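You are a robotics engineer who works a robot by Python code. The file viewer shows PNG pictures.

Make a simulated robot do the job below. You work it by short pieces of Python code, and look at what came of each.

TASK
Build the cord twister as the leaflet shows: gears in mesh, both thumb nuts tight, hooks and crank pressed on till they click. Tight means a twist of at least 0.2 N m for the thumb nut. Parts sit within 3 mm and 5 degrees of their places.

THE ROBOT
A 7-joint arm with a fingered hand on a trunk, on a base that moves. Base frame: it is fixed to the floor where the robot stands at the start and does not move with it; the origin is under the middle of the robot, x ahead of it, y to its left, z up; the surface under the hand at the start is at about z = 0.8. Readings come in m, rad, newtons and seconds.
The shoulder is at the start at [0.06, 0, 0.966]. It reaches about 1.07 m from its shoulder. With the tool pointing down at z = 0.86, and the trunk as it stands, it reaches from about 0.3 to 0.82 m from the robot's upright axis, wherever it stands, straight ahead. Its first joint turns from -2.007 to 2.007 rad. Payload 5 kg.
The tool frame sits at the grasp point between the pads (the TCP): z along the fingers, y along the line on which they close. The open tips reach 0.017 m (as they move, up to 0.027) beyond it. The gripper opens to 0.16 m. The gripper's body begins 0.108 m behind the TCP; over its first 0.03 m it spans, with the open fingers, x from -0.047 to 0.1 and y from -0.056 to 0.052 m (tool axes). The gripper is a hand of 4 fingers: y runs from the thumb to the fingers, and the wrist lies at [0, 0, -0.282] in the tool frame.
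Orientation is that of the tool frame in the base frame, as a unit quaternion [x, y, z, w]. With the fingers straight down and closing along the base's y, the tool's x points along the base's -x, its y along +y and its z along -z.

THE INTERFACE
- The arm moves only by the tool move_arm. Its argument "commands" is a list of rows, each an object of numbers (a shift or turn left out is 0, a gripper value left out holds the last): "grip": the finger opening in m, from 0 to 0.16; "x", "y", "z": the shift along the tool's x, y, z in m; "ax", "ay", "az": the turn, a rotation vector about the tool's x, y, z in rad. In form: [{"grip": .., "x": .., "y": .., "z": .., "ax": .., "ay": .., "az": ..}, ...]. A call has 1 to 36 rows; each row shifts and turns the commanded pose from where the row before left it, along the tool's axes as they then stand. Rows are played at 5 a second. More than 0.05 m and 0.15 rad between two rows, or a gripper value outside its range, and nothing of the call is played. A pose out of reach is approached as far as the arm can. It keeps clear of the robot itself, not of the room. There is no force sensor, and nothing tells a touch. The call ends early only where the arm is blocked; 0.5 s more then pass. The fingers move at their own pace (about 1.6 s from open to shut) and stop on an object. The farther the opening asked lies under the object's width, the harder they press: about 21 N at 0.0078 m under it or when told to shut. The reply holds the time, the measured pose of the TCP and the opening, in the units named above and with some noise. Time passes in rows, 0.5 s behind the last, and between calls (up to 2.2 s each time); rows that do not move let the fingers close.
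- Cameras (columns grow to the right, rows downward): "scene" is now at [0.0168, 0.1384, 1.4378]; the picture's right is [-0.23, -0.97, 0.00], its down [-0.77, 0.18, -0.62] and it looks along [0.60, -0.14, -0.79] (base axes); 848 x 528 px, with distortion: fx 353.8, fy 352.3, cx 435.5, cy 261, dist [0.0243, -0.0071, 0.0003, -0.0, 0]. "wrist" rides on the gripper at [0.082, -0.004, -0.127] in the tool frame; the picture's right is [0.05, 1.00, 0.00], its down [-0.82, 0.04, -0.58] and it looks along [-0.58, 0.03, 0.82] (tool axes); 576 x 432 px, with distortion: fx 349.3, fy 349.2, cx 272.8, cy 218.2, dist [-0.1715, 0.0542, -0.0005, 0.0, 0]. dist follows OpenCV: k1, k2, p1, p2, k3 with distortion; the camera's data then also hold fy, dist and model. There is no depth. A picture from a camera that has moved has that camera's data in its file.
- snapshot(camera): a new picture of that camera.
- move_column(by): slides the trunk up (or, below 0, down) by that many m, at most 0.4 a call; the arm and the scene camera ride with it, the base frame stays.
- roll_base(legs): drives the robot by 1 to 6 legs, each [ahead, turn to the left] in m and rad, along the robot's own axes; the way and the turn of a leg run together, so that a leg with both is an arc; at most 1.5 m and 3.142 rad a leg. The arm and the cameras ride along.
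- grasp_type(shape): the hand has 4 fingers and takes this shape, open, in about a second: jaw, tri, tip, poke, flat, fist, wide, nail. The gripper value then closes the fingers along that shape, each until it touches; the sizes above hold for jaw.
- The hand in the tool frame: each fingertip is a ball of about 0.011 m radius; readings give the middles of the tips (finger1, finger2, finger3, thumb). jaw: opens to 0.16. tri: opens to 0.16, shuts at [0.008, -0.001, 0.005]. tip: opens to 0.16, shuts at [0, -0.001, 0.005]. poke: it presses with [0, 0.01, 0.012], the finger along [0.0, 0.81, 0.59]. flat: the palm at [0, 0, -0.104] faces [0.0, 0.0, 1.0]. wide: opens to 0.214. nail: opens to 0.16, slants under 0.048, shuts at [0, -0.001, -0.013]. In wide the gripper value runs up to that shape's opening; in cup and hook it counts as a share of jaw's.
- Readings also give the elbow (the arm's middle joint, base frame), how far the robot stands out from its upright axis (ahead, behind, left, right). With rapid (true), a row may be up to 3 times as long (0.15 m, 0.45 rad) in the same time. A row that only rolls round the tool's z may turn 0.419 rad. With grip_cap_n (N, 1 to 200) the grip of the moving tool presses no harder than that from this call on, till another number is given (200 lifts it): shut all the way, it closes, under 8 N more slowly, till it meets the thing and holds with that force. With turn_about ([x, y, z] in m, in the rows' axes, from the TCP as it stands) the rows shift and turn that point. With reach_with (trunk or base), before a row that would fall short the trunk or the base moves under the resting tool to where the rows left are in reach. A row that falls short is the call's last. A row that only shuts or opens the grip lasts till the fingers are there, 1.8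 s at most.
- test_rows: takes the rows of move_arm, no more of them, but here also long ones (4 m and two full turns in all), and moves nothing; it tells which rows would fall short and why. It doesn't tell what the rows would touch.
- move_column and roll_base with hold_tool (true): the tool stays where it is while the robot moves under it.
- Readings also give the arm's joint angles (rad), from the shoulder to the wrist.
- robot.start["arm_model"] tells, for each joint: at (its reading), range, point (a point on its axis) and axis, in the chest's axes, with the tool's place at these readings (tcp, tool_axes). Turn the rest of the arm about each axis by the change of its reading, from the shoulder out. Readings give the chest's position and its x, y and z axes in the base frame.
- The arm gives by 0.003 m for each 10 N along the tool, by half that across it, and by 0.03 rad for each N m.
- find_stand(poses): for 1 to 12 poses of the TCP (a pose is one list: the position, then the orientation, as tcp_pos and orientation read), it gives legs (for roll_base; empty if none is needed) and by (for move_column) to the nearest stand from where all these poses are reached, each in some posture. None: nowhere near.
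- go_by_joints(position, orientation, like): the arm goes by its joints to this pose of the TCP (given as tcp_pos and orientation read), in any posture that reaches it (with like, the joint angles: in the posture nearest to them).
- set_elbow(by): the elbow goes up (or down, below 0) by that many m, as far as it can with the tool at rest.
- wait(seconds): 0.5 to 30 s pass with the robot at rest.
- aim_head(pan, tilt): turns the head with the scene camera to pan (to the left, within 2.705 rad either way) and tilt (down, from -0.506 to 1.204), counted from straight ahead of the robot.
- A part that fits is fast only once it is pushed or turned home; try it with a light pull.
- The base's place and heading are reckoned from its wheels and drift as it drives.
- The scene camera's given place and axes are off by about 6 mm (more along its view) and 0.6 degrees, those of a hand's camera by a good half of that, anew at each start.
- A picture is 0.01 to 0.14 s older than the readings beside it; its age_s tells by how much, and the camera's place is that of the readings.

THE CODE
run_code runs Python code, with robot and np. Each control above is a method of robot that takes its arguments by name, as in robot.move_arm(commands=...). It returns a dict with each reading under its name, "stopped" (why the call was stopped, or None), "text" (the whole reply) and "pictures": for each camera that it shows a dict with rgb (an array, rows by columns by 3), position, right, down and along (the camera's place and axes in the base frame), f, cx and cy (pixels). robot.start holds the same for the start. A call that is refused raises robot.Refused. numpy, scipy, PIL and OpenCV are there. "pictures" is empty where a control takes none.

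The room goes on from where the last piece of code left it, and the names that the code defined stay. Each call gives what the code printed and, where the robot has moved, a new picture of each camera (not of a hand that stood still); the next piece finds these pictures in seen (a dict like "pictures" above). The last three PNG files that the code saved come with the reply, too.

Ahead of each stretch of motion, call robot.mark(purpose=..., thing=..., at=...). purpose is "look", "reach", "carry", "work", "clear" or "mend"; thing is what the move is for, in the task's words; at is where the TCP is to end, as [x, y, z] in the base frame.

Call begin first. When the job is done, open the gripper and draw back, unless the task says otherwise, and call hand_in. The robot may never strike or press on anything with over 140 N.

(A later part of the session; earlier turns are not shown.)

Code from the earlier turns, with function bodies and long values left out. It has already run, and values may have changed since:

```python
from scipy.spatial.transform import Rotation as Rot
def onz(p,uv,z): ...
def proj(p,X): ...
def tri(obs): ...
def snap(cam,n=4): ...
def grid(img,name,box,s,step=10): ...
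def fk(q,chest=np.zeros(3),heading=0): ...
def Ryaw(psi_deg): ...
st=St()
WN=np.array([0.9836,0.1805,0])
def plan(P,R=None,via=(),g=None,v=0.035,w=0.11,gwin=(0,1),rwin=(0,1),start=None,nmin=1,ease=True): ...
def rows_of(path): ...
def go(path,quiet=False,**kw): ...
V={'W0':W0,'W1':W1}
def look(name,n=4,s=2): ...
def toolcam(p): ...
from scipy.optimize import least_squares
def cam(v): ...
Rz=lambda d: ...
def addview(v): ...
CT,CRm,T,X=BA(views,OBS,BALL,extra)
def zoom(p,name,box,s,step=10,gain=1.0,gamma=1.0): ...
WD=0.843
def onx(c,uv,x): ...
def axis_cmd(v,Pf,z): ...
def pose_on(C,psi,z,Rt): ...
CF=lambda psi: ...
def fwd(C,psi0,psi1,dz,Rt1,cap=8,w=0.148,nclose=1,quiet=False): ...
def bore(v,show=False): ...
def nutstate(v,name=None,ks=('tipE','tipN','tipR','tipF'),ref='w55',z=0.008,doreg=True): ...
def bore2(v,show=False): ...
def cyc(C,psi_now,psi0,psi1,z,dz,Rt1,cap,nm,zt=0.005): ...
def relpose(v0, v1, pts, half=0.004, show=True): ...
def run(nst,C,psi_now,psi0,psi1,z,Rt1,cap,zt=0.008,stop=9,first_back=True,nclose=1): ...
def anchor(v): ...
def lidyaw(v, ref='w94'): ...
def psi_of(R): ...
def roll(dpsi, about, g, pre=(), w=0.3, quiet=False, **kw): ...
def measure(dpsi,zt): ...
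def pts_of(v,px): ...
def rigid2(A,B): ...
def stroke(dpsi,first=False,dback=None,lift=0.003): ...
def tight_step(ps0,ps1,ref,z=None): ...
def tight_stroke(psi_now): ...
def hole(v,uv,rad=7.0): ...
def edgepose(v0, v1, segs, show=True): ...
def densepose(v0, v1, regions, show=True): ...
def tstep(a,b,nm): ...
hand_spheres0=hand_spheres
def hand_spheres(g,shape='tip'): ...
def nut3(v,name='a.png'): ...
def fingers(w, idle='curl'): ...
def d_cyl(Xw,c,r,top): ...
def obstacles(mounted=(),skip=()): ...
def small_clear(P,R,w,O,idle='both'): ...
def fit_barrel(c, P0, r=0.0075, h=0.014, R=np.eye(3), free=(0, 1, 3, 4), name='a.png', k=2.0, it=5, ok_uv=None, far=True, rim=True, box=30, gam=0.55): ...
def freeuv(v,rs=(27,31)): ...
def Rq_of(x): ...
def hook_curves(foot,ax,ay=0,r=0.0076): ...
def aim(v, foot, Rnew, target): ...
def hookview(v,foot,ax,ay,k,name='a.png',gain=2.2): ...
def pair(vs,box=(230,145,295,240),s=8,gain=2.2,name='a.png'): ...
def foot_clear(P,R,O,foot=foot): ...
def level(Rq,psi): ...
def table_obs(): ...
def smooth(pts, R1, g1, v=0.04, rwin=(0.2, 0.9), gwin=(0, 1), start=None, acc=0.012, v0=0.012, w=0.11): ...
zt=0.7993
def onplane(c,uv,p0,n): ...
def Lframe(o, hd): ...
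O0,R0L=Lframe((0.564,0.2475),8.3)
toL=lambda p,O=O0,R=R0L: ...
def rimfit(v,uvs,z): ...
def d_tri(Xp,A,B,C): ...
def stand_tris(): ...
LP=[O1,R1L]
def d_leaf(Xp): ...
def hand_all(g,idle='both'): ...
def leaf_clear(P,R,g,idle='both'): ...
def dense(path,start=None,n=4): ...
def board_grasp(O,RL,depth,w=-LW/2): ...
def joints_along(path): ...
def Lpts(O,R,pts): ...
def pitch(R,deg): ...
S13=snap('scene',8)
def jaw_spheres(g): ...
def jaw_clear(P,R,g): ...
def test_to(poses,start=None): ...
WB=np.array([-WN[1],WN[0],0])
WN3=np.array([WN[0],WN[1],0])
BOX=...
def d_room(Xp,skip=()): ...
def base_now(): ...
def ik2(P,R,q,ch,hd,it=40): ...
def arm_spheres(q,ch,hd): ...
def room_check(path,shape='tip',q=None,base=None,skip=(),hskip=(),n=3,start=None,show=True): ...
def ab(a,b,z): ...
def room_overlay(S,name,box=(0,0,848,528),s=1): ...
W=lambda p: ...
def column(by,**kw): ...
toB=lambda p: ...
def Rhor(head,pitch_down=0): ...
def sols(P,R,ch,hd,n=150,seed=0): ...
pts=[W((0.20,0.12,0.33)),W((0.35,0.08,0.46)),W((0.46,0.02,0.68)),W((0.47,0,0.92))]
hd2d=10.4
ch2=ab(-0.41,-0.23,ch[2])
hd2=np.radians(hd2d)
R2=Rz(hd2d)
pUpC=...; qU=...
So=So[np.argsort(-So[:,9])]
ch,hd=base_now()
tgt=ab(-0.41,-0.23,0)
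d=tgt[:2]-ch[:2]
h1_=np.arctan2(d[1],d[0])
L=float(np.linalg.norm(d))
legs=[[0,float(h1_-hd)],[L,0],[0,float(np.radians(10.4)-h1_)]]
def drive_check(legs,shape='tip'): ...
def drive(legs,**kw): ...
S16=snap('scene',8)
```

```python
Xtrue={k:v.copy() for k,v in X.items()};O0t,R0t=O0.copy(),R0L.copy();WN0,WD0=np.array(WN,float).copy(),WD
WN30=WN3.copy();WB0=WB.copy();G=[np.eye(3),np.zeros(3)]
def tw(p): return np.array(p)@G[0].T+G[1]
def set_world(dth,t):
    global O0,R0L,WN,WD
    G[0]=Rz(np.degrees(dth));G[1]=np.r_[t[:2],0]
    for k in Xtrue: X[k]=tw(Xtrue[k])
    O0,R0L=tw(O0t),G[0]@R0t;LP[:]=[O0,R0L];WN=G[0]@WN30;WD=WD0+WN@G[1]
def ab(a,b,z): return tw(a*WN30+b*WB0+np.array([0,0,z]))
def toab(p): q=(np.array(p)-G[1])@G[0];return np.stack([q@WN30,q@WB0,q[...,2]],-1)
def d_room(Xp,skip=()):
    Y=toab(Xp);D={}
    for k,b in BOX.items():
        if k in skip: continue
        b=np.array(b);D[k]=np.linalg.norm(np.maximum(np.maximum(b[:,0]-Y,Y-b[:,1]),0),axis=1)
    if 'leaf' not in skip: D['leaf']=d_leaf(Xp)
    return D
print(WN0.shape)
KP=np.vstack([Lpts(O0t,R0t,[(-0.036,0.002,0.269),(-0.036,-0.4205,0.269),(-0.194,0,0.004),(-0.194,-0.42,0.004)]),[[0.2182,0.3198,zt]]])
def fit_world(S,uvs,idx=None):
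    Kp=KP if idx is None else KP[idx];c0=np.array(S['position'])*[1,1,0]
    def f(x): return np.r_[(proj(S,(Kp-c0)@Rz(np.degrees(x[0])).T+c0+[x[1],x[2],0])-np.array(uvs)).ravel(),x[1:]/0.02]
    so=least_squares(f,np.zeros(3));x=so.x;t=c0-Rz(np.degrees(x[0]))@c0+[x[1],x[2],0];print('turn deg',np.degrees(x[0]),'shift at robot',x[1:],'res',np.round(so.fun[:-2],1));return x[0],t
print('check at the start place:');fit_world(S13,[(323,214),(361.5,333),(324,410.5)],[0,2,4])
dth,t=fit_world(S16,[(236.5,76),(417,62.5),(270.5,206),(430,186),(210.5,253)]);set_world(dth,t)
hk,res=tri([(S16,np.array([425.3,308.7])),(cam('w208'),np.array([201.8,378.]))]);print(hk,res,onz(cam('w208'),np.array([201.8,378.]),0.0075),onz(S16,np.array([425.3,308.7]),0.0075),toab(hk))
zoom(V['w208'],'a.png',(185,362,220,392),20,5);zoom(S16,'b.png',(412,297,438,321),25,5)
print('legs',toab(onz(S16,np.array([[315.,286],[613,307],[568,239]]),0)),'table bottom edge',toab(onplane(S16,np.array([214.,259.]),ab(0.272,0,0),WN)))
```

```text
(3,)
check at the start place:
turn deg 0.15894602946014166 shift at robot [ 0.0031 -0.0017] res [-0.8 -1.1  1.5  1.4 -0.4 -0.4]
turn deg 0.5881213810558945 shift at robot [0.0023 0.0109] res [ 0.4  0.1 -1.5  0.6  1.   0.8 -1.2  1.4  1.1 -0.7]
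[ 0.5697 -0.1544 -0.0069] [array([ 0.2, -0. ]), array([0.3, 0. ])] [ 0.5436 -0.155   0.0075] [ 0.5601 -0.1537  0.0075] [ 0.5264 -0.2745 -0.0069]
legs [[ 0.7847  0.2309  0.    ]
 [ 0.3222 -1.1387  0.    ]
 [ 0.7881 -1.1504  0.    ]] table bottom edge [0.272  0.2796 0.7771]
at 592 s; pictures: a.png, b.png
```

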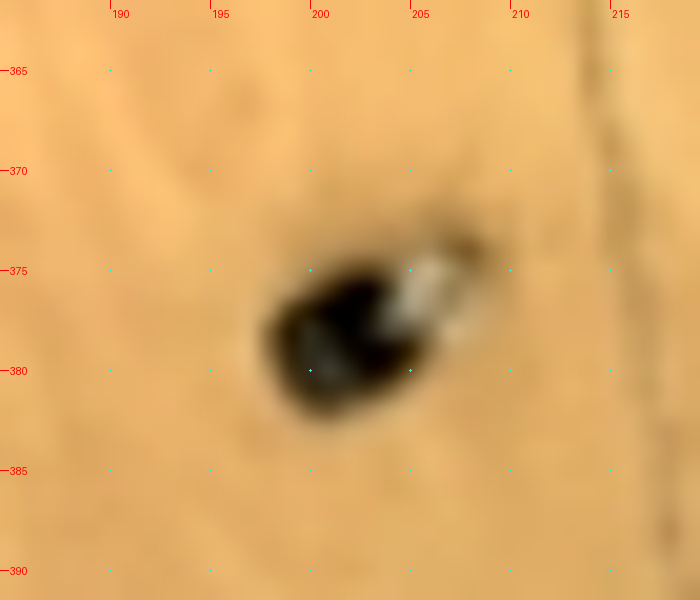

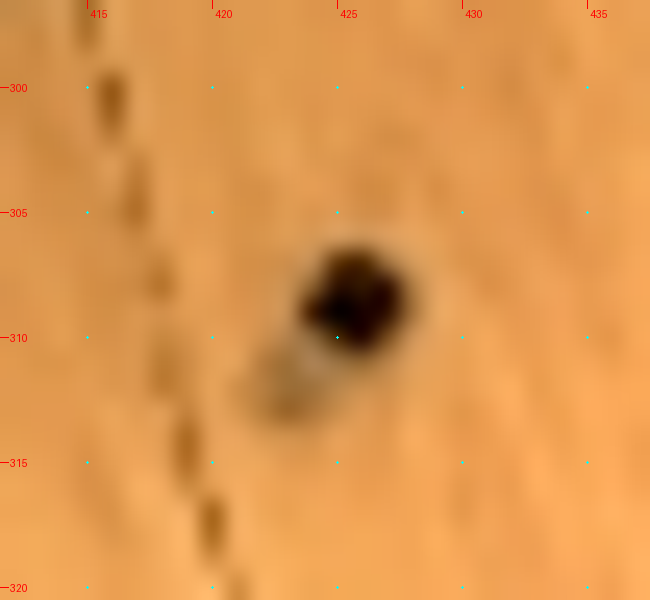

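```python
from scipy.interpolate import CubicSpline
def jpath(qs,g,v=0.04,w=0.13,base=None,Pend=None,Rend=None,start=None,a0=0.3,da=0.2):
    # rows along a smooth joint path through the given postures, pinned to the present command at its start
    ch,hd=base if base else base_now();qs=np.array(qs);d=np.r_[0,np.cumsum(np.linalg.norm(np.diff(qs,axis=0),axis=1))]
    Q=CubicSpline(d,qs,bc_type='natural')(np.linspace(0,d[-1],400)) if len(qs)>2 else np.linspace(qs[0],qs[1],400)
    F=[fk(q,ch,hd)[:2] for q in Q];Ps=np.array([f[0] for f in F]);Rs=Rot.from_matrix([f[1] for f in F])
    P0,R0,g0=start if start else (st.P,st.R,st.g);u=np.linspace(0,1,400)[:,None]
    Ps=Ps+(P0-Ps[0])*(1-u)+((Pend-Ps[-1])*u if Pend is not None else 0)
    e0=Rot.from_matrix(R0@F[0][1].T).as_rotvec();e1=Rot.from_matrix(Rend@F[-1][1].T).as_rotvec() if Rend is not None else np.zeros(3)
    Rs=Rot.from_rotvec(e0*(1-u)+e1*u)*Rs
    c=np.r_[0,np.cumsum(np.maximum(np.linalg.norm(np.diff(Ps,axis=0),axis=1)/v,(Rs[1:]*Rs[:-1].inv()).magnitude()/w))];n=2
    while True:
        i=np.arange(n);stp=np.minimum(np.minimum(a0+da*i,a0+da*i[::-1]),1)
        if stp.sum()>=c[-1]: break
        n+=1
    s=np.cumsum(stp)/stp.sum()*c[-1];k=np.interp(s,c,np.arange(400))
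    from scipy.spatial.transform import Slerp
    Ri=Slerp(np.arange(400),Rs)(np.clip(k,0,399)).as_matrix()
    return [(np.array([np.interp(kk,np.arange(400),Ps[:,j]) for j in range(3)]),r_,g0+(g-g0)*min(1,(ii+1)/len(k)*1.3)) for ii,(kk,r_) in enumerate(zip(k,Ri))]
ch,hd=base_now();Cb=np.r_[ch[:2],0];Rb=Rz(np.degrees(hd));hT=np.degrees(np.arctan2(WN[1],WN[0]))
RH=Rhor(hT-45);spotC=ab(0.312,-0.445,zt);Ppre=spotC+[0,0,0.026+0.035]
q0=np.array(st.r['joint angles']);qP=ik2(Ppre,RH,[0.05,0.76,0.01,2.04,1.25,-1.59,1.8],ch,hd);print(np.round(q0,2),np.round(qP,2))
qM=ik2(ab(0.17,-0.40,0.87),Rhor(hT-40,8),qP,ch,hd);qA=np.array([-0.55,1.15,-0.05,2.2,0.45,-1.0,0.4]);print(np.round(qM,2),toB(fk(qA,ch,hd)[0]),toB(fk(qA,ch,hd)[2][5]))
pS=jpath([q0,qA,qM,qP],0.0,Pend=Ppre,Rend=RH);print(len(pS));print(np.round([toab(p) for p,_,_ in pS[::3]],2).tolist())
room_check(pS,'tip');print(robot.test_rows(commands=rows_of(pS[:36]))['text'][:300])
```

```text
[-0.92  1.42 -0.09  2.38  0.05 -0.77 -0.31] [ 0.05  0.69  0.02  2.04  1.25 -1.53  1.72]
[ 0.03  0.37  0.07  2.52  1.22 -1.5   1.81] [0.5167 0.1962 0.4409] [0.3482 0.1543 0.6627]
36
[[-0.22, -0.1, 0.34], [-0.15, -0.07, 0.33], [-0.06, -0.03, 0.35], [0.03, -0.02, 0.39], [0.11, -0.04, 0.45], [0.16, -0.07, 0.52], [0.19, -0.13, 0.6], [0.19, -0.19, 0.68], [0.18, -0.26, 0.75], [0.15, -0.34, 0.82], [0.18, -0.41, 0.87], [0.28, -0.44, 0.87]]
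{'hand-table': (13, 19), 'hand-kit': (71, 35), 'arm-table': (100, 35), 'hand-leaf': (116, 35)} 
 q end [ 0.09  0.7   0.06  2.04  1.25 -1.55  1.71] min [-0.91  0.34 -0.09  2.04  0.05 -1.55 -0.31] max [ 0.09  1.42  0.18  2.62  1.25 -0.76  1.8 ] elbow [-0.03 -0.25  1.21]
would fall short: row 26, 27, 28 (row 26: joint 4 at its end (1 is at the shoulder); short by 0.018 m and 0.07 rad; another posture of the arm reaches the last pose; with reach_with the robot looks for a place from which the rows are in reach)
fingertips at the last pose, as now bent (base frame): [
at 592 s; pictures: scene, wrist
```

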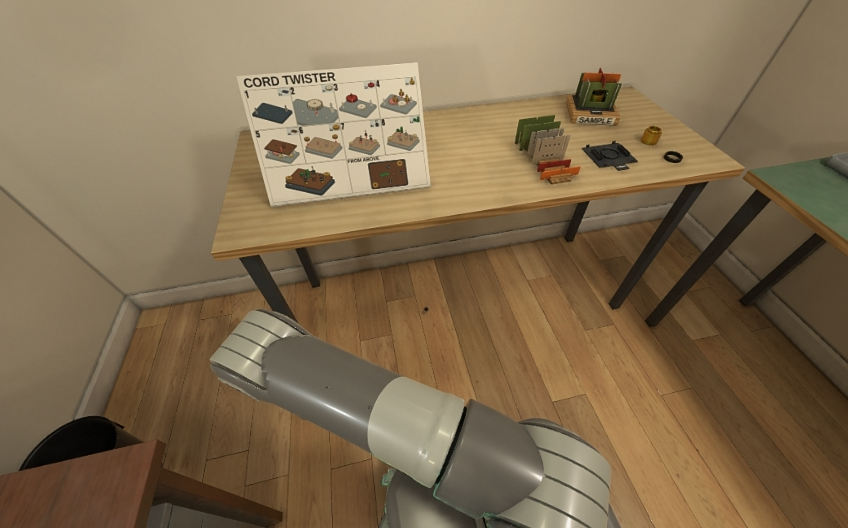

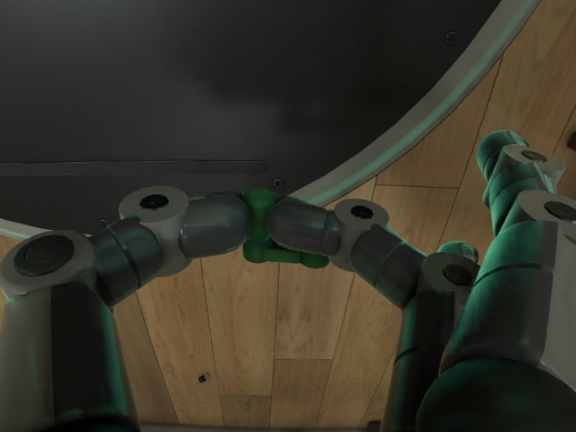

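```python
for qA,qM in [([-0.35,1.15,-0.05,2.3,0.4,-0.95,0.3],[0.45,0.55,0.02,2.25,1.2,-1.45,1.7]),([-0.3,1.15,-0.05,2.35,0.4,-0.95,0.3],[0.5,0.5,0.02,2.3,1.2,-1.45,1.7]),([-0.3,1.1,-0.05,2.35,0.4,-0.95,0.3],[0.4,0.45,0.02,2.35,1.3,-1.4,1.7])]:
    pS=jpath([q0,qA,qM,qP],0.0,Pend=Ppre,Rend=RH,v=0.045);print(len(pS),np.round([toab(p) for p,_,_ in pS[::4]],2).tolist())
    room_check(pS,'tip');print(robot.test_rows(commands=rows_of(pS[:36]))['text'][:120])
```

```text
43 [[-0.22, -0.11, 0.34], [-0.14, -0.08, 0.35], [-0.03, -0.09, 0.38], [0.06, -0.14, 0.43], [0.13, -0.24, 0.49], [0.16, -0.36, 0.56], [0.15, -0.49, 0.64], [0.11, -0.6, 0.72], [0.07, -0.68, 0.82], [0.19, -0.6, 0.86], [0.29, -0.48, 0.86]]
{'hand-table': (28, 42), 'hand-kit': (41, 38), 'arm-table': (100, 42), 'hand-leaf': (116, 42)} 
 q end [ 0.07  0.69  0.04  2.04  1.25 -1.54  1.72] min [-0.91  0.54 -0.16  2.04  0.05 -1.54 -0.31] max [ 0.39  1.42  0.04  2.38  1.25 -0.76  1.74] elbow [-0.03 -0.25  1.21]
every row is in reach
fingertips at the last pose, as now bent (base frame): [[0.204, -0.638, 0.891], [0.263, -0.571, 0.
44 [[-0.22, -0.11, 0.34], [-0.15, -0.1, 0.35], [-0.06, -0.11, 0.38], [0.03, -0.17, 0.42], [0.09, -0.26, 0.48], [0.12, -0.38, 0.55], [0.11, -0.5, 0.63], [0.07, -0.61, 0.72], [0.03, -0.68, 0.82], [0.16, -0.63, 0.87], [0.28, -0.5, 0.87]]
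{'hand-table': (28, 43), 'hand-kit': (43, 39), 'arm-table': (100, 43), 'hand-leaf': (116, 43)} 
 q end [ 0.06  0.69  0.03  2.04  1.25 -1.54  1.72] min [-0.91  0.49 -0.19  2.04  0.05 -1.54 -0.31] max [ 0.4   1.42  0.03  2.43  1.25 -0.76  1.75] elbow [-0.03 -0.24  1.21]
every row is in reach
fingertips at the last pose, as now bent (base frame): [[0.166, -0.666, 0.902], [0.229, -0.602, 0.
44 [[-0.22, -0.11, 0.34], [-0.14, -0.09, 0.35], [-0.04, -0.1, 0.39], [0.05, -0.16, 0.44], [0.11, -0.25, 0.5], [0.13, -0.35, 0.57], [0.12, -0.46, 0.65], [0.08, -0.56, 0.72], [0.03, -0.63, 0.8], [0.14, -0.61, 0.87], [0.27, -0.5, 0.86]]
{'hand-table': (28, 43), 'hand-kit': (55, 39), 'arm-table': (100, 43), 'hand-leaf': (116, 43)} 
 q end [ 0.    0.69 -0.04  2.04  1.25 -1.5   1.73] min [-0.91  0.43 -0.2   2.04  0.05 -1.5  -0.31] max [ 0.27  1.42 -0.04  2.49  1.29 -0.76  1.75] elbow [-0.03 -0.23  1.21]
every row is in reach
fingertips at the last pose, as now bent (base frame): [[0.137, -0.641, 0.888], [0.201, -0.577, 0.
at 592 s; pictures: scene, wrist
```

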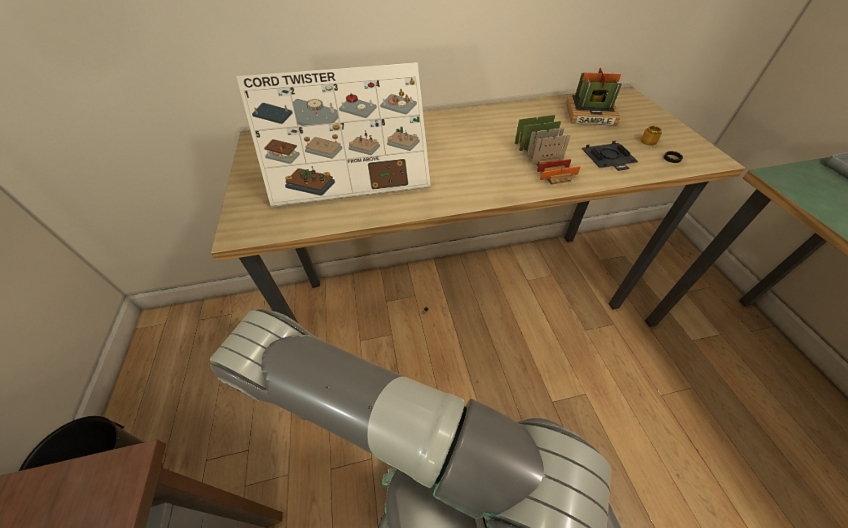

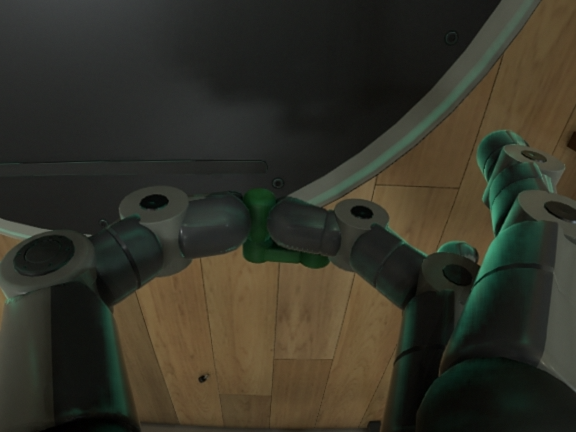

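```python
def hand_room(P,R,g,k='table'):
    H=hand_all(g);return (d_room(H[:,:3]@R.T+P)[k]-H[:,3]).min()
cl=[int(hand_room(*p)*1e3) for p in pS];print(cl)
assert min(cl[:36])>55
go(pS[:36]);look('w209',6,2);addview('w209');print(st.r['elbow']);room_check(pS[36:],'tip')
```

```text
[443, 436, 427, 415, 402, 388, 374, 349, 319, 290, 262, 236, 212, 190, 168, 145, 124, 106, 93, 85, 81, 85, 96, 107, 124, 142, 151, 162, 170, 180, 186, 191, 194, 192, 173, 142, 114, 88, 68, 54, 49, 46, 35, 28]
t 599.3 cmd [ 0.2171 -0.5798  0.861 ] err mm [ 1.1 -3.2 -1.1] rot err [ 0.0072  0.0034 -0.0043] open 0.0054 q [0.23, 0.461, -0.157, 2.335, 1.281, -1.323, 1.724] chest [-0.3644, -0.2958, 0.9329]
[-0.097, -0.2968, 1.2652]
{'hand-table': (28, 7), 'hand-kit': (55, 3), 'arm-table': (100, 7), 'hand-leaf': (116, 7)} 
 q end [ 0.01  0.69 -0.03  2.04  1.25 -1.51  1.73] min [ 0.01  0.47 -0.15  2.04  1.25 -1.51  1.73] max [ 0.21  0.69 -0.03  2.32  1.29 -1.35  1.75] elbow [-0.03 -0.23  1.21]
at 599 s; pictures: scene, wrist, w209.png
```

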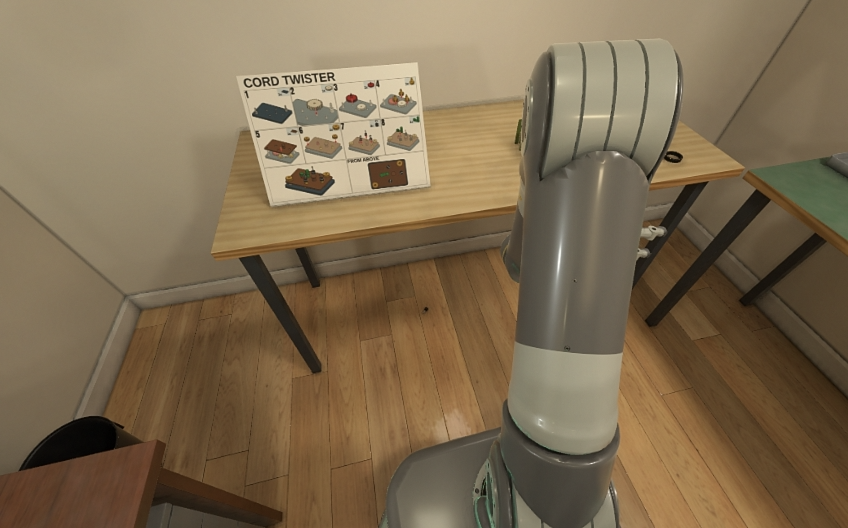

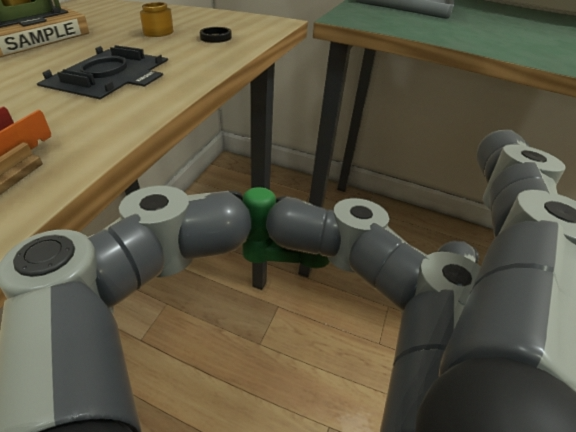

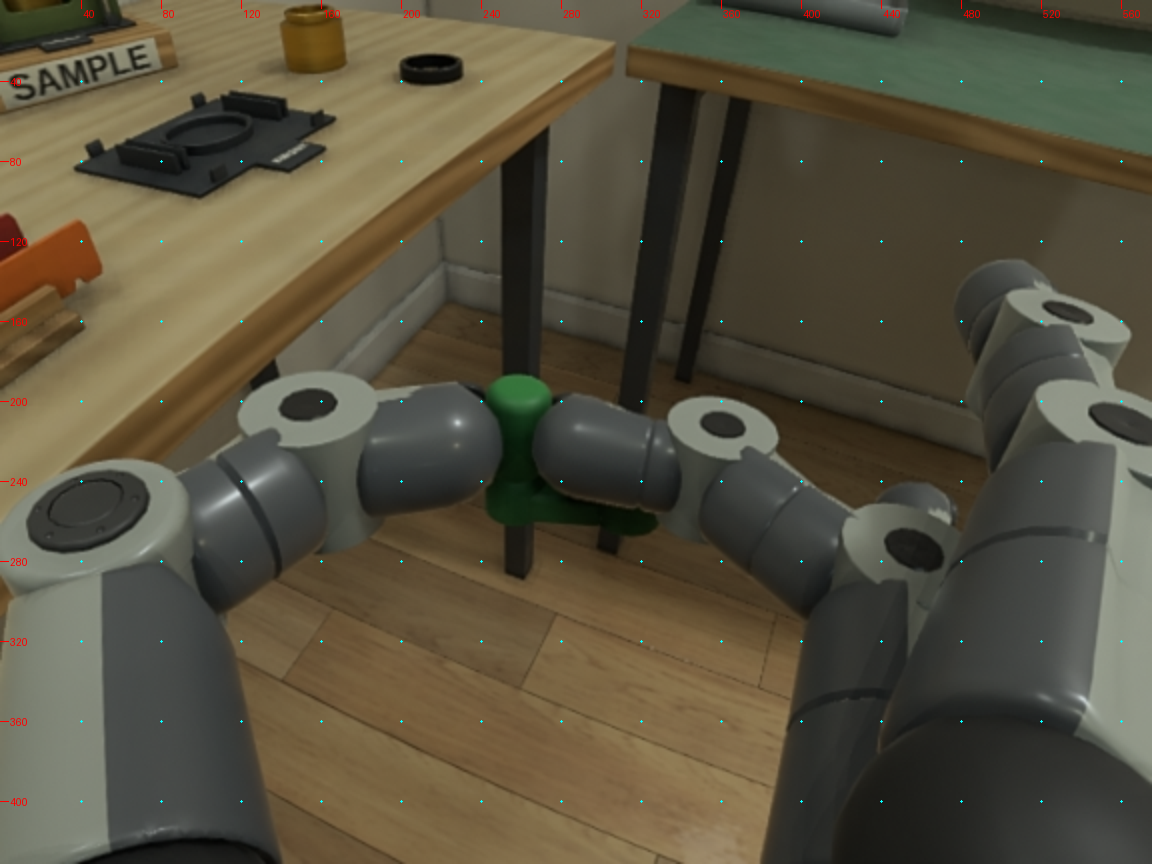

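```python
c=cam('w209');print('edge',np.round(toab(onz(c,np.array([[306.,22],[200,97],[60,205]]),zt)),4),'rack',np.round(toab(onz(c,np.array([[42.,163],[0,193]]),zt)),3))
spotC=ab(0.314,-0.445,zt);Ppre=spotC+[0,0,0.026+0.02]
pS2=smooth([ab(0.235,-0.53,0.868),ab(0.295,-0.465,0.86),Ppre],RH,0.0,v=0.03,rwin=(0,0.8),v0=0.008,acc=0.008)
m,_=room_check(pS2,'tip');print([int(hand_room(*p)*1e3) for p in pS2],int(hand_room(spotC+[0,0,0.026],RH,0.0)*1e3),int(hand_room(spotC+[0,0,0.026],RH,0.03)*1e3))
assert m>0.012
go(pS2);look('w210',8,2);addview('w210')
```

```text
edge [[ 0.2451 -1.1542  0.7993]
 [ 0.2506 -0.814   0.7993]
 [ 0.2567 -0.6299  0.7993]] rack [[ 0.312 -0.661  0.799]
 [ 0.313 -0.62   0.799]]
{'hand-table': (16, 12), 'hand-kit': (60, 7), 'arm-table': (93, 12), 'hand-leaf': (110, 12)} 
 q end [ 0.01  0.73 -0.03  2.02  1.25 -1.53  1.75] min [ 0.01  0.46 -0.15  2.02  1.15 -1.53  1.72] max [ 0.22  0.73 -0.03  2.34  1.3  -1.34  1.81] elbow [-0.02 -0.23  1.19]
[137, 127, 114, 98, 83, 70, 61, 54, 49, 45, 34, 22, 16] 8 8
t 602.3 cmd [ 0.3937 -0.3623  0.8453] err mm [ 1.3 -1.2 -0.9] rot err [-0.0023  0.0022 -0.0038] open 0.0054 q [0.012, 0.737, -0.03, 2.021, 1.248, -1.524, 1.754] chest [-0.3642, -0.2957, 0.9331]
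at 602 s; pictures: scene, wrist, w210.png
```

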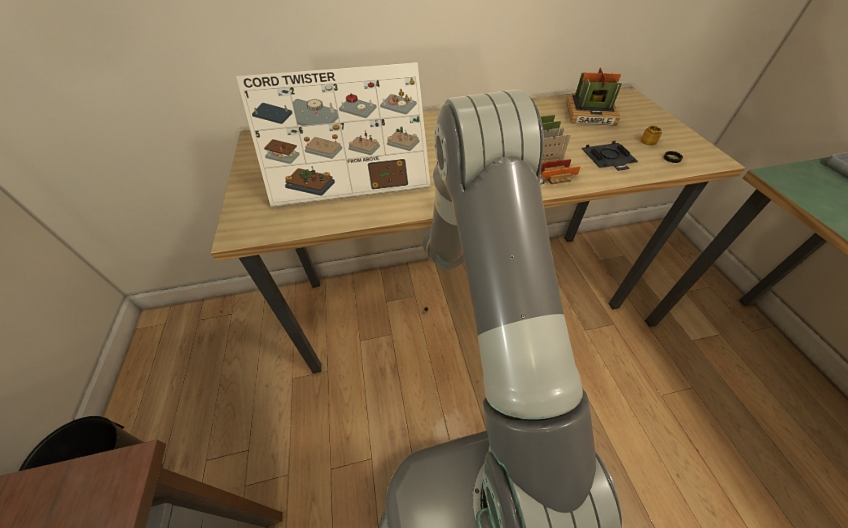

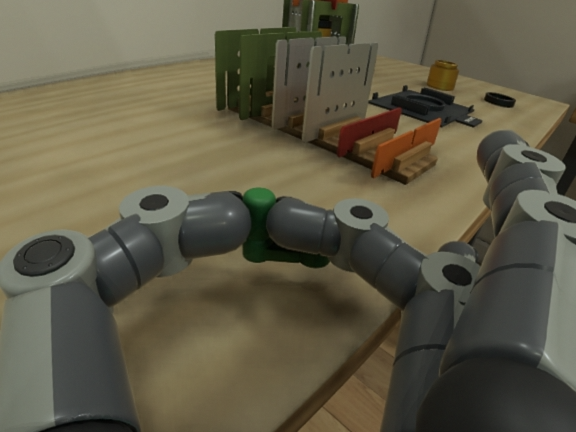

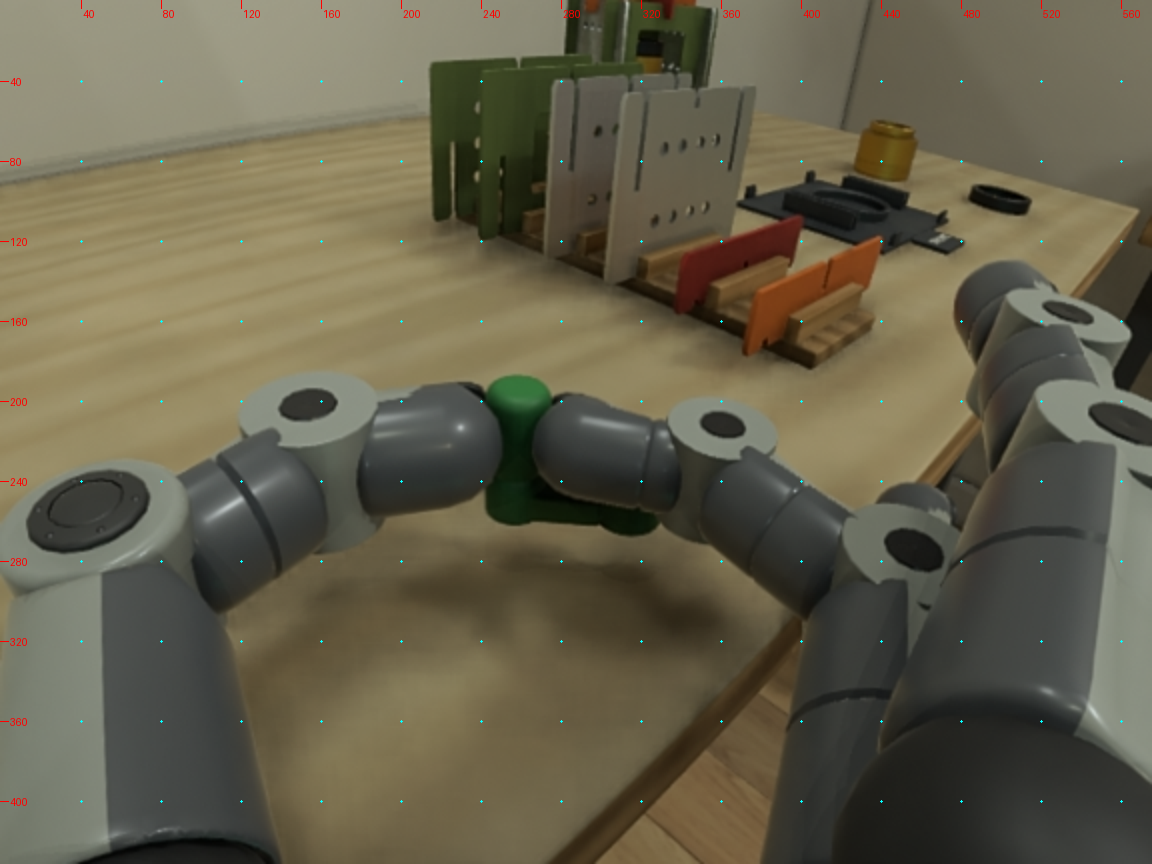

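```python
c=cam('w210');print('edge',np.round(toab(onz(c,np.array([[272.,431],[392,311],[459,233],[567,103]]),zt)),4),'rack',np.round(toab(onz(c,np.array([[405.,183],[436,165]]),zt)),3))
tc=toolcam(V['w210'])
for z in (-0.001,-0.003):
    print(z,'handle end',np.round(onz(tc,np.array([258.5,196.]),z),4),'boss bottom',np.round(onz(tc,np.array([256.,261.5]),z-0.006),4),'arm bottom',np.round(onz(tc,np.array([[268.,259.5],[298,261.5]]),z-0.0048),4).tolist(),'hub bottom',np.round(onz(tc,np.array([315.,267.]),z-0.0077),4))
zoom(V['w210'],'a.png',(225,175,345,285),8,10,gamma=0.55)
```

```text
edge [[ 0.2585 -0.3989  0.7993]
 [ 0.2575 -0.4799  0.7993]
 [ 0.2578 -0.5725  0.7993]
 [ 0.2521 -1.1833  0.7993]] rack [[ 0.316 -0.606  0.799]
 [ 0.312 -0.663  0.799]]
-0.001 handle end [ 0.0054 -0.0025 -0.001 ] boss bottom [-0.0259 -0.0026 -0.007 ] arm bottom [[-0.0255, 0.0028, -0.0058], [-0.026, 0.0167, -0.0058]] hub bottom [-0.0264  0.0243 -0.0087]
-0.003 handle end [ 0.0066 -0.0025 -0.003 ] boss bottom [-0.0241 -0.0026 -0.009 ] arm bottom [[-0.0237, 0.0028, -0.0078], [-0.0242, 0.0164, -0.0078]] hub bottom [-0.0246  0.0239 -0.0107]
at 602 s; pictures: a.png
```

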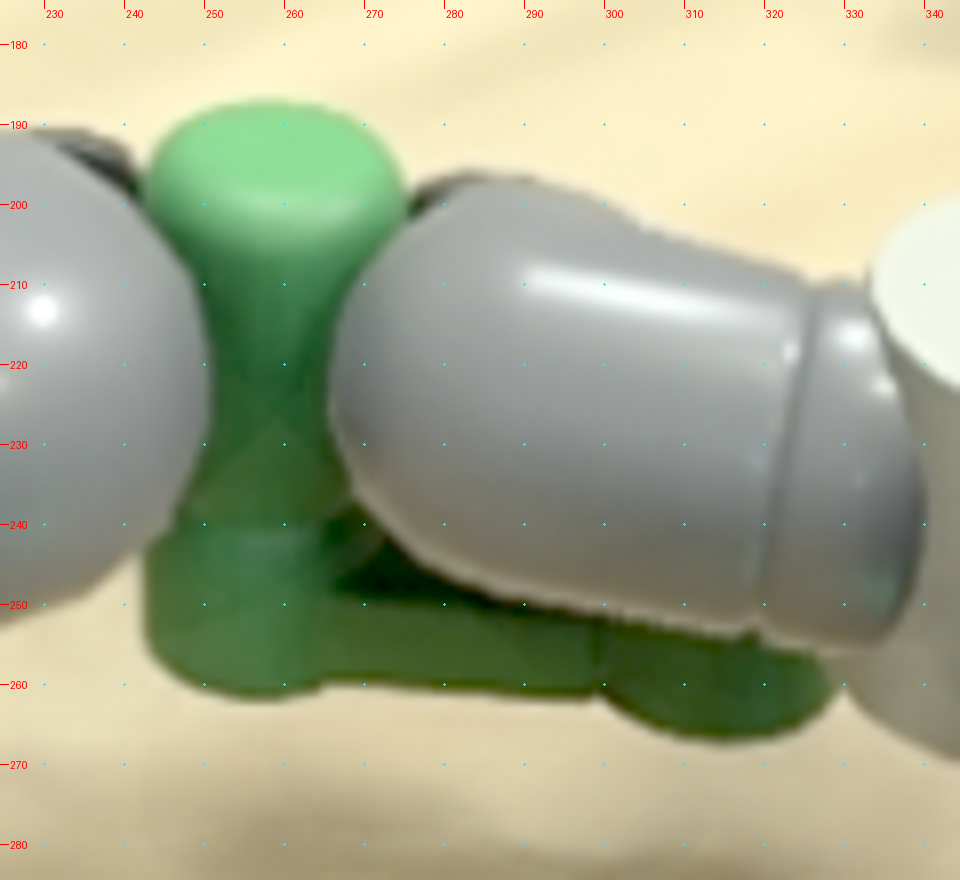

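```python
import inspect
p=look('w211',4,2)
S17=snap('scene',4)
from PIL import Image
Image.fromarray(S17['rgb']).resize((1696,1056),Image.LANCZOS).save('S17.png')
print(st.P,st.R,st.g,st.r['tcp_pos'],toab(st.P),G, WN, WD)
```

```text
[ 0.3937 -0.3623  0.8453] [[ 0.     -0.5594  0.8289]
 [ 0.     -0.8289 -0.5594]
 [ 1.      0.      0.    ]] 0.0 [0.395, -0.3635, 0.8444] [ 0.314  -0.445   0.8453] [array([[ 0.9999, -0.0103,  0.    ],
       [ 0.0103,  0.9999,  0.    ],
       [ 0.    ,  0.    ,  1.    ]]), array([0.0007, 0.0147, 0.    ])] [0.9817 0.1906 0.    ] 0.8464661422231863
at 602 s; pictures: w211.png, S17.png
```

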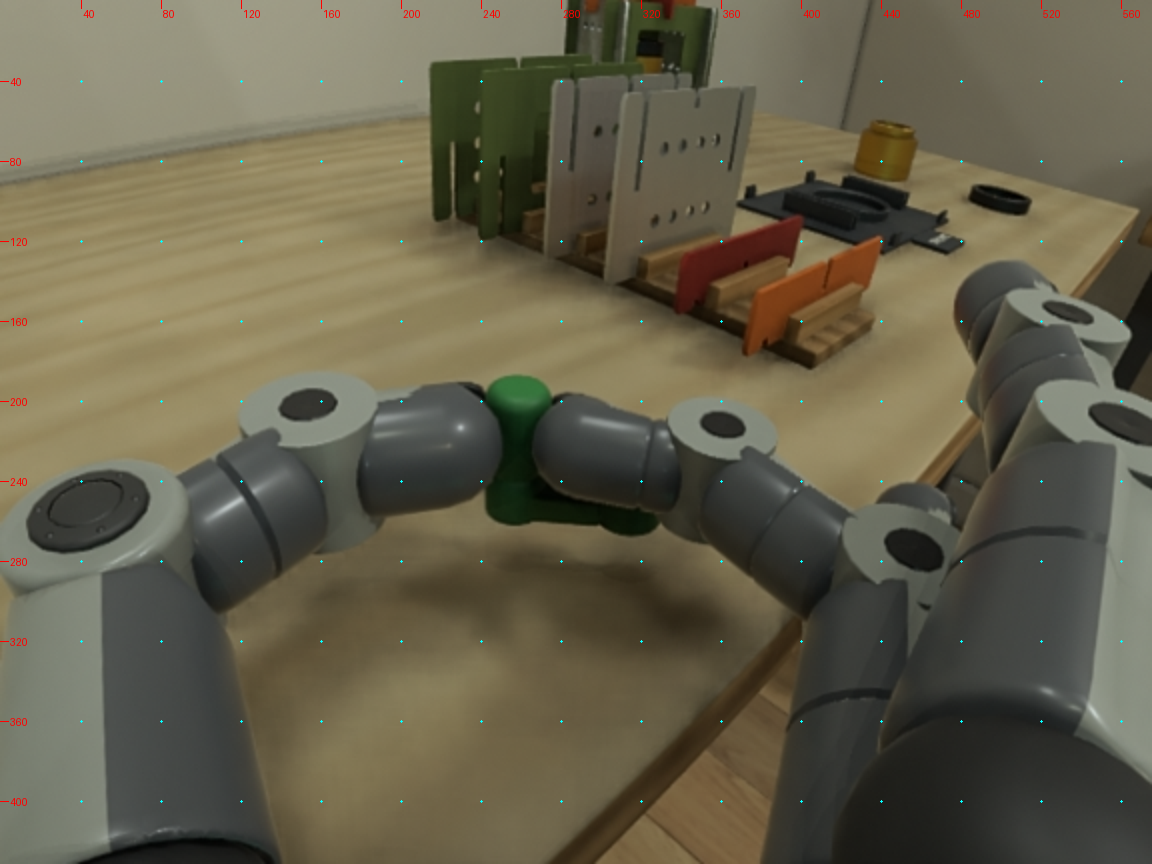

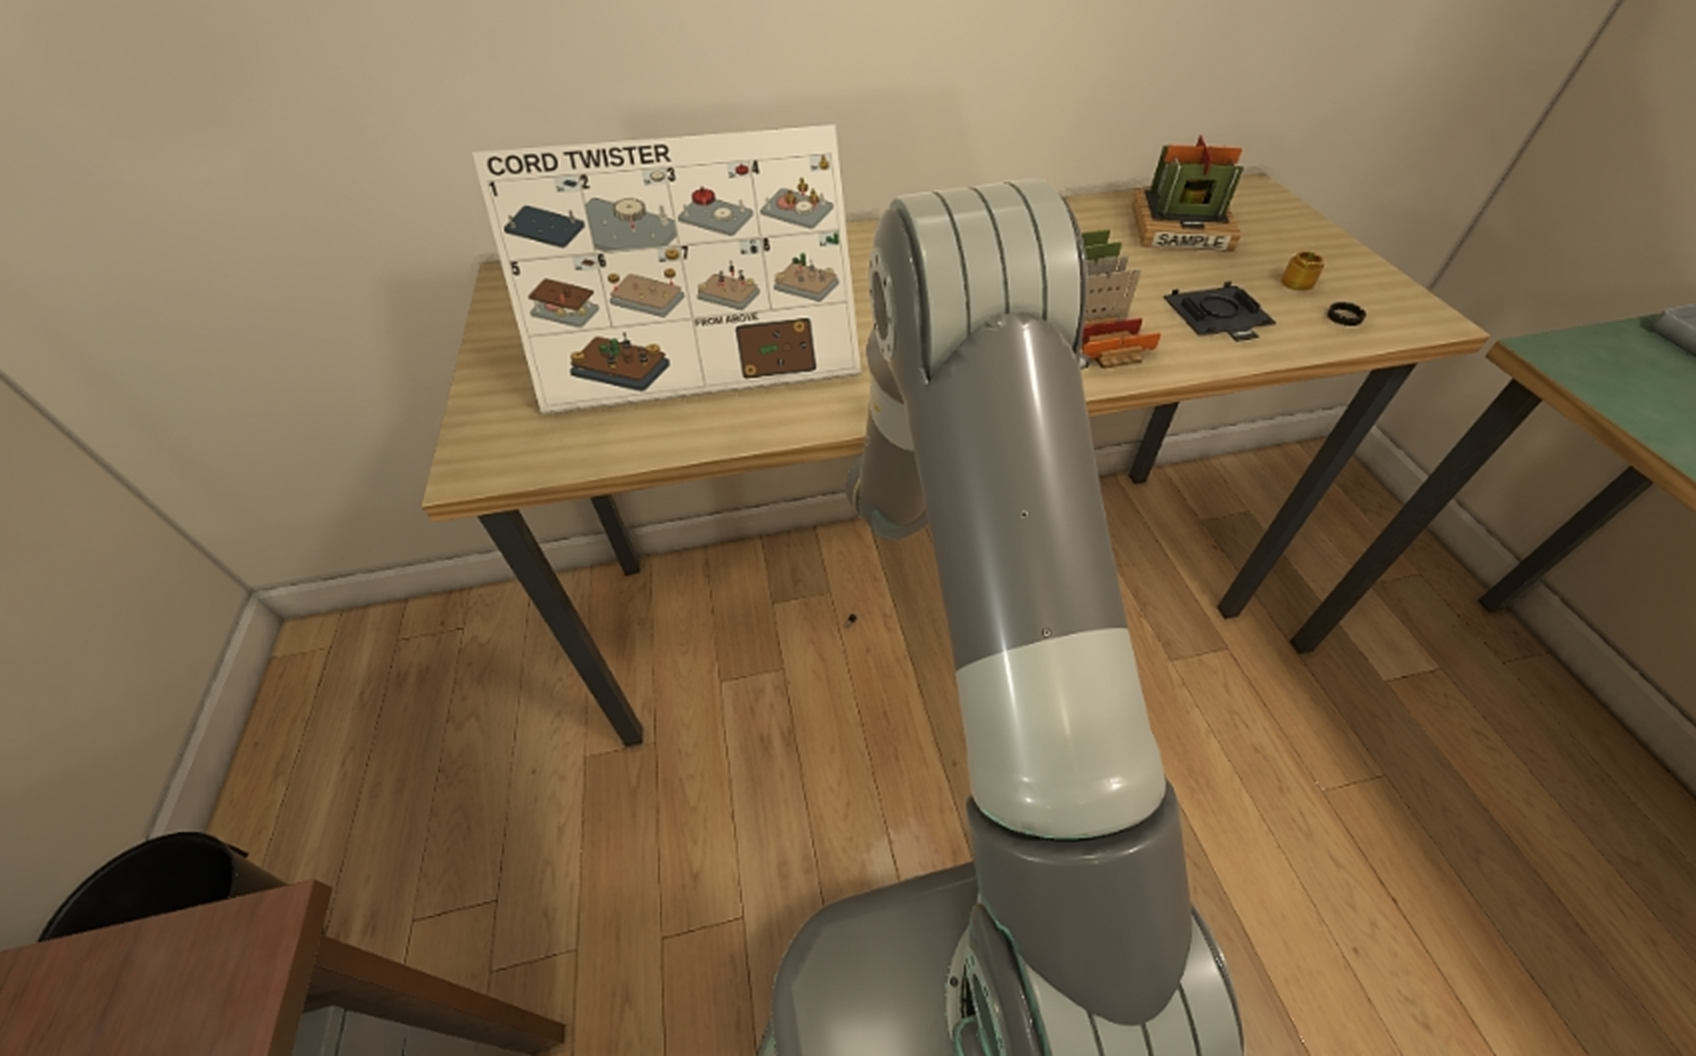

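```python
print({k:v for k,v in st.r.items() if k not in('pictures','text')})
pc=V['w211']
print(pc['position'])
zoom(pc['rgb'],'z1.png',(240,200,576,432),4) if False else grid(pc['rgb'],'z1.png',(240,180,576,432),4,step=20)
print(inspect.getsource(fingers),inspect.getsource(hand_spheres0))
```

```text
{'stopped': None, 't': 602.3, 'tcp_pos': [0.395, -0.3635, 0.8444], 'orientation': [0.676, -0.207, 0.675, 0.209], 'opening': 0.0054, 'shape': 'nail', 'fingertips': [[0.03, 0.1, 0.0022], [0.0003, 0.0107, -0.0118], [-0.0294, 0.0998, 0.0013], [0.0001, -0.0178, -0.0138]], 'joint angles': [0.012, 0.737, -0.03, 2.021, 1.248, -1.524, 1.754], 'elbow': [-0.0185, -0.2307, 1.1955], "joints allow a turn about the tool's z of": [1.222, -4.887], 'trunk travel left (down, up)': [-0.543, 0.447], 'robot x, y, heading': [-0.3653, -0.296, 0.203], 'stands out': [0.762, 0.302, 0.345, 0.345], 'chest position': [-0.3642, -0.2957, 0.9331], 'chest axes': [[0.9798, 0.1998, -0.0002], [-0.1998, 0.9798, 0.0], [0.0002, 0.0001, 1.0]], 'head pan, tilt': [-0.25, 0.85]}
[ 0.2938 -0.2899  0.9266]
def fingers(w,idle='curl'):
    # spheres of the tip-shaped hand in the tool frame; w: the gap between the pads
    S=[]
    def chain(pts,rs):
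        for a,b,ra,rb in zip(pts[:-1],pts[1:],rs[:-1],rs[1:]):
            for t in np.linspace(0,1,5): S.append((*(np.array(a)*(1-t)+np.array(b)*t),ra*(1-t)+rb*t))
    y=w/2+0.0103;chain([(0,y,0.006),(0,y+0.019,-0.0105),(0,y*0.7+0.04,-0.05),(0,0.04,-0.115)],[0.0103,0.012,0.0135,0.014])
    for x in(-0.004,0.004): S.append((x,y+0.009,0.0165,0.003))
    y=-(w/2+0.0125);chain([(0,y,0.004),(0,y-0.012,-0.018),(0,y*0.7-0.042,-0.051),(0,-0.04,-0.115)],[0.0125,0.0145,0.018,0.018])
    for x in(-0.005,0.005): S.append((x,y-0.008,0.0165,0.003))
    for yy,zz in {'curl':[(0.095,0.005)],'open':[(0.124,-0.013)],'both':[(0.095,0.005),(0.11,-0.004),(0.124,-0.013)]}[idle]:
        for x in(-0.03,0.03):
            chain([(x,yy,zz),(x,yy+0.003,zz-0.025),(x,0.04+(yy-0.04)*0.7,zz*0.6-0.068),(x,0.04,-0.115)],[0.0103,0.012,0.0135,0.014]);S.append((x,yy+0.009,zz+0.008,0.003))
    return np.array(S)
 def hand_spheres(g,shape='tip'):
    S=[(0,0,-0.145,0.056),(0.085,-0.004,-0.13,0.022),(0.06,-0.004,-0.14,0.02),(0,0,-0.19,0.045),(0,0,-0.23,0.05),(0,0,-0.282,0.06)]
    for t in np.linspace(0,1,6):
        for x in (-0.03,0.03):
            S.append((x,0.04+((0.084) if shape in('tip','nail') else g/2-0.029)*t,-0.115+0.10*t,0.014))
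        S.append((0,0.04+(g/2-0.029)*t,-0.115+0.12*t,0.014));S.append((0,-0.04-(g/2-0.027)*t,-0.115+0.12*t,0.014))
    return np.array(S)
at 602 s; pictures: z1.png
```

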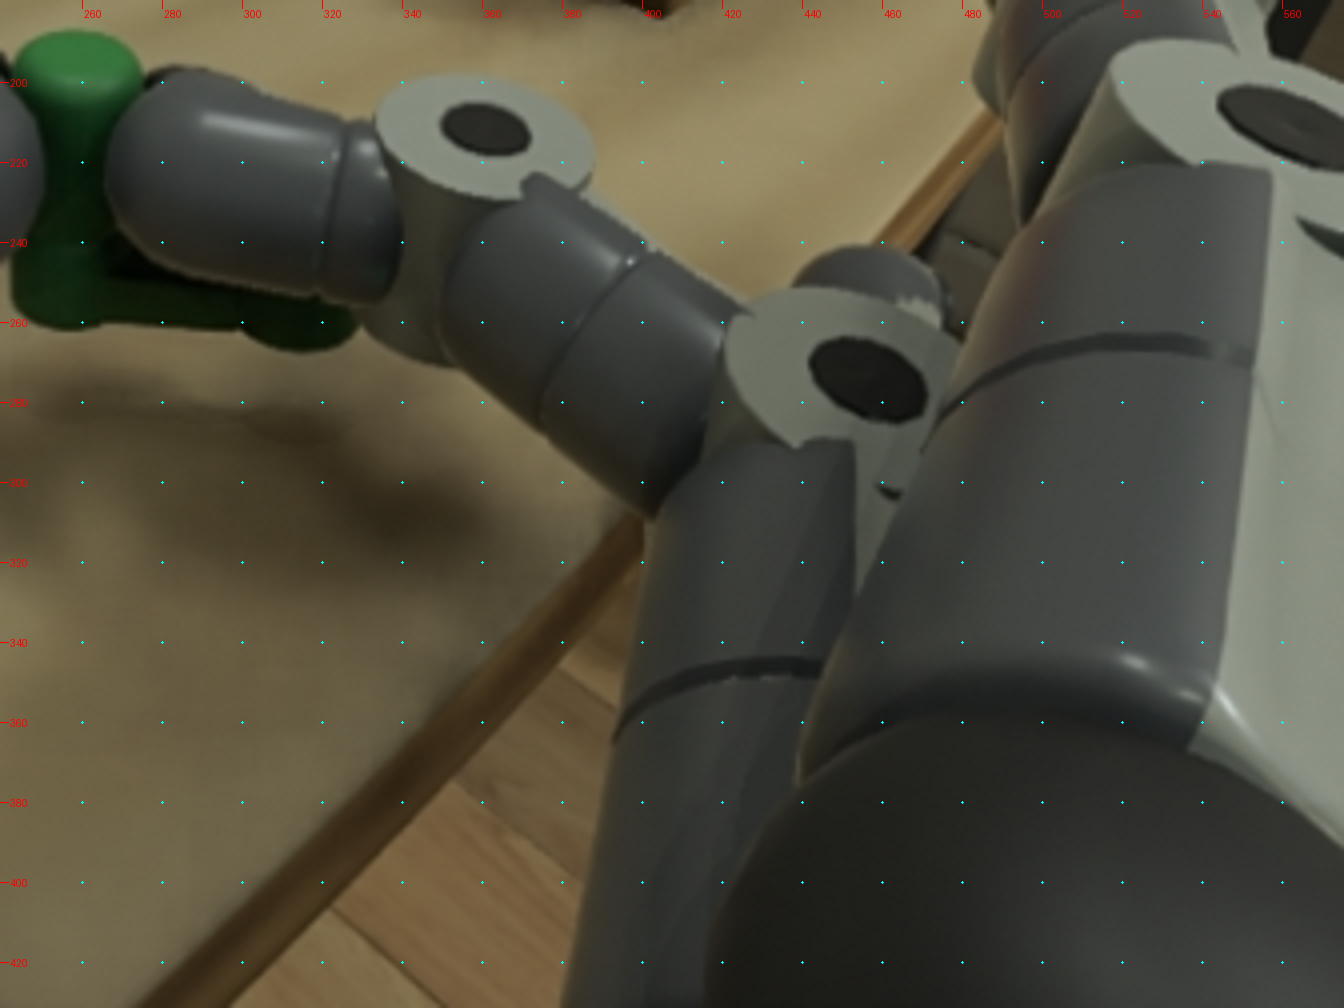

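```python
addview('w211') if 'w211' not in T else None
c=cam('w211')
E=onz(c,np.array([(274,430),(340,366),(398,307),(460,240),(490,205)],float),zt)
print(np.round(toab(E),4))
E2=onz(V['w211'],np.array([(274,430),(340,366),(398,307),(460,240),(490,205)],float),zt)
print(np.round(toab(E2),4))
print(BOX)
# far corner of table
print(toab(onz(c,(567,104),zt)))
```

```text
[[ 0.2583 -0.3997  0.7993]
 [ 0.2578 -0.4376  0.7993]
 [ 0.2567 -0.4844  0.7993]
 [ 0.2544 -0.5652  0.7993]
 [ 0.2531 -0.6308  0.7993]]
[[ 0.2604 -0.3962  0.7993]
 [ 0.2599 -0.4342  0.7993]
 [ 0.2588 -0.4809  0.7993]
 [ 0.2566 -0.5617  0.7993]
 [ 0.2552 -0.6272  0.7993]]
{'table': ((0.272, 0.845), (-1.15, 0.277), (0.72, 0.7993)), 'legFL': ((0.28, 0.36), (0.19, 0.277), (0, 0.75)), 'legBL': ((0.76, 0.845), (0.19, 0.277), (0, 0.75)), 'legFR': ((0.28, 0.36), (-1.15, -1.04), (0, 0.75)), 'desk': ((-1.6, -0.095), (0.275, 1.05), (0, 0.8)), 'kit': ((0.31, 0.82), (-1.1, -0.57), (0.79, 0.93)), 'wall': ((0.843, 2), (-3, 3), (0, 3)), 'floor': ((-3, 3), (-3, 3), (-1, 0.0)), 'twister': ((0.655, 0.785), (-0.045, 0.125), (0.79, 0.88))}
[ 0.2511 -1.1724  0.7993]
at 602 s; pictures: none, as the robot has not moved
```

```python
dth=np.arctan2(G[0][1,0],G[0][0,0]);set_world(dth,G[1]-0.0135*WN)
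print(toab(st.P))
spotC=ab(0.311,-0.445,zt)
Pd=spotC+[0,0,0.0268]
path=smooth([st.P*0.35+Pd*0.65+[0,0,0.003],Pd],st.R,0.0,v=0.006,acc=0.002,v0=0.002)
print(len(path),[np.round(toab(p[0]),4) for p in path])
robot.mark(purpose='mend',thing='crank',at=Pd.tolist())
go(path)
p=look('w212',4,2)
```

```text
[ 0.3275 -0.445   0.8453]
7 [array([ 0.3262, -0.445 ,  0.8443]), array([ 0.3235, -0.445 ,  0.8421]), array([ 0.3196, -0.445 ,  0.8388]), array([ 0.3161, -0.445 ,  0.835 ]), array([ 0.3133, -0.445 ,  0.8307]), array([ 0.3118, -0.445 ,  0.8276]), array([ 0.311 , -0.445 ,  0.8261])]
t 604.5 cmd [ 0.3775 -0.3655  0.8261] err mm [ 0.6  1.5 -1.1] rot err [-0.0032  0.0039 -0.002 ] open 0.0054 q [0.002, 0.761, -0.04, 2.061, 1.26, -1.576, 1.827] chest [-0.3643, -0.2957, 0.9331]
at 605 s; pictures: scene, wrist, w212.png
```

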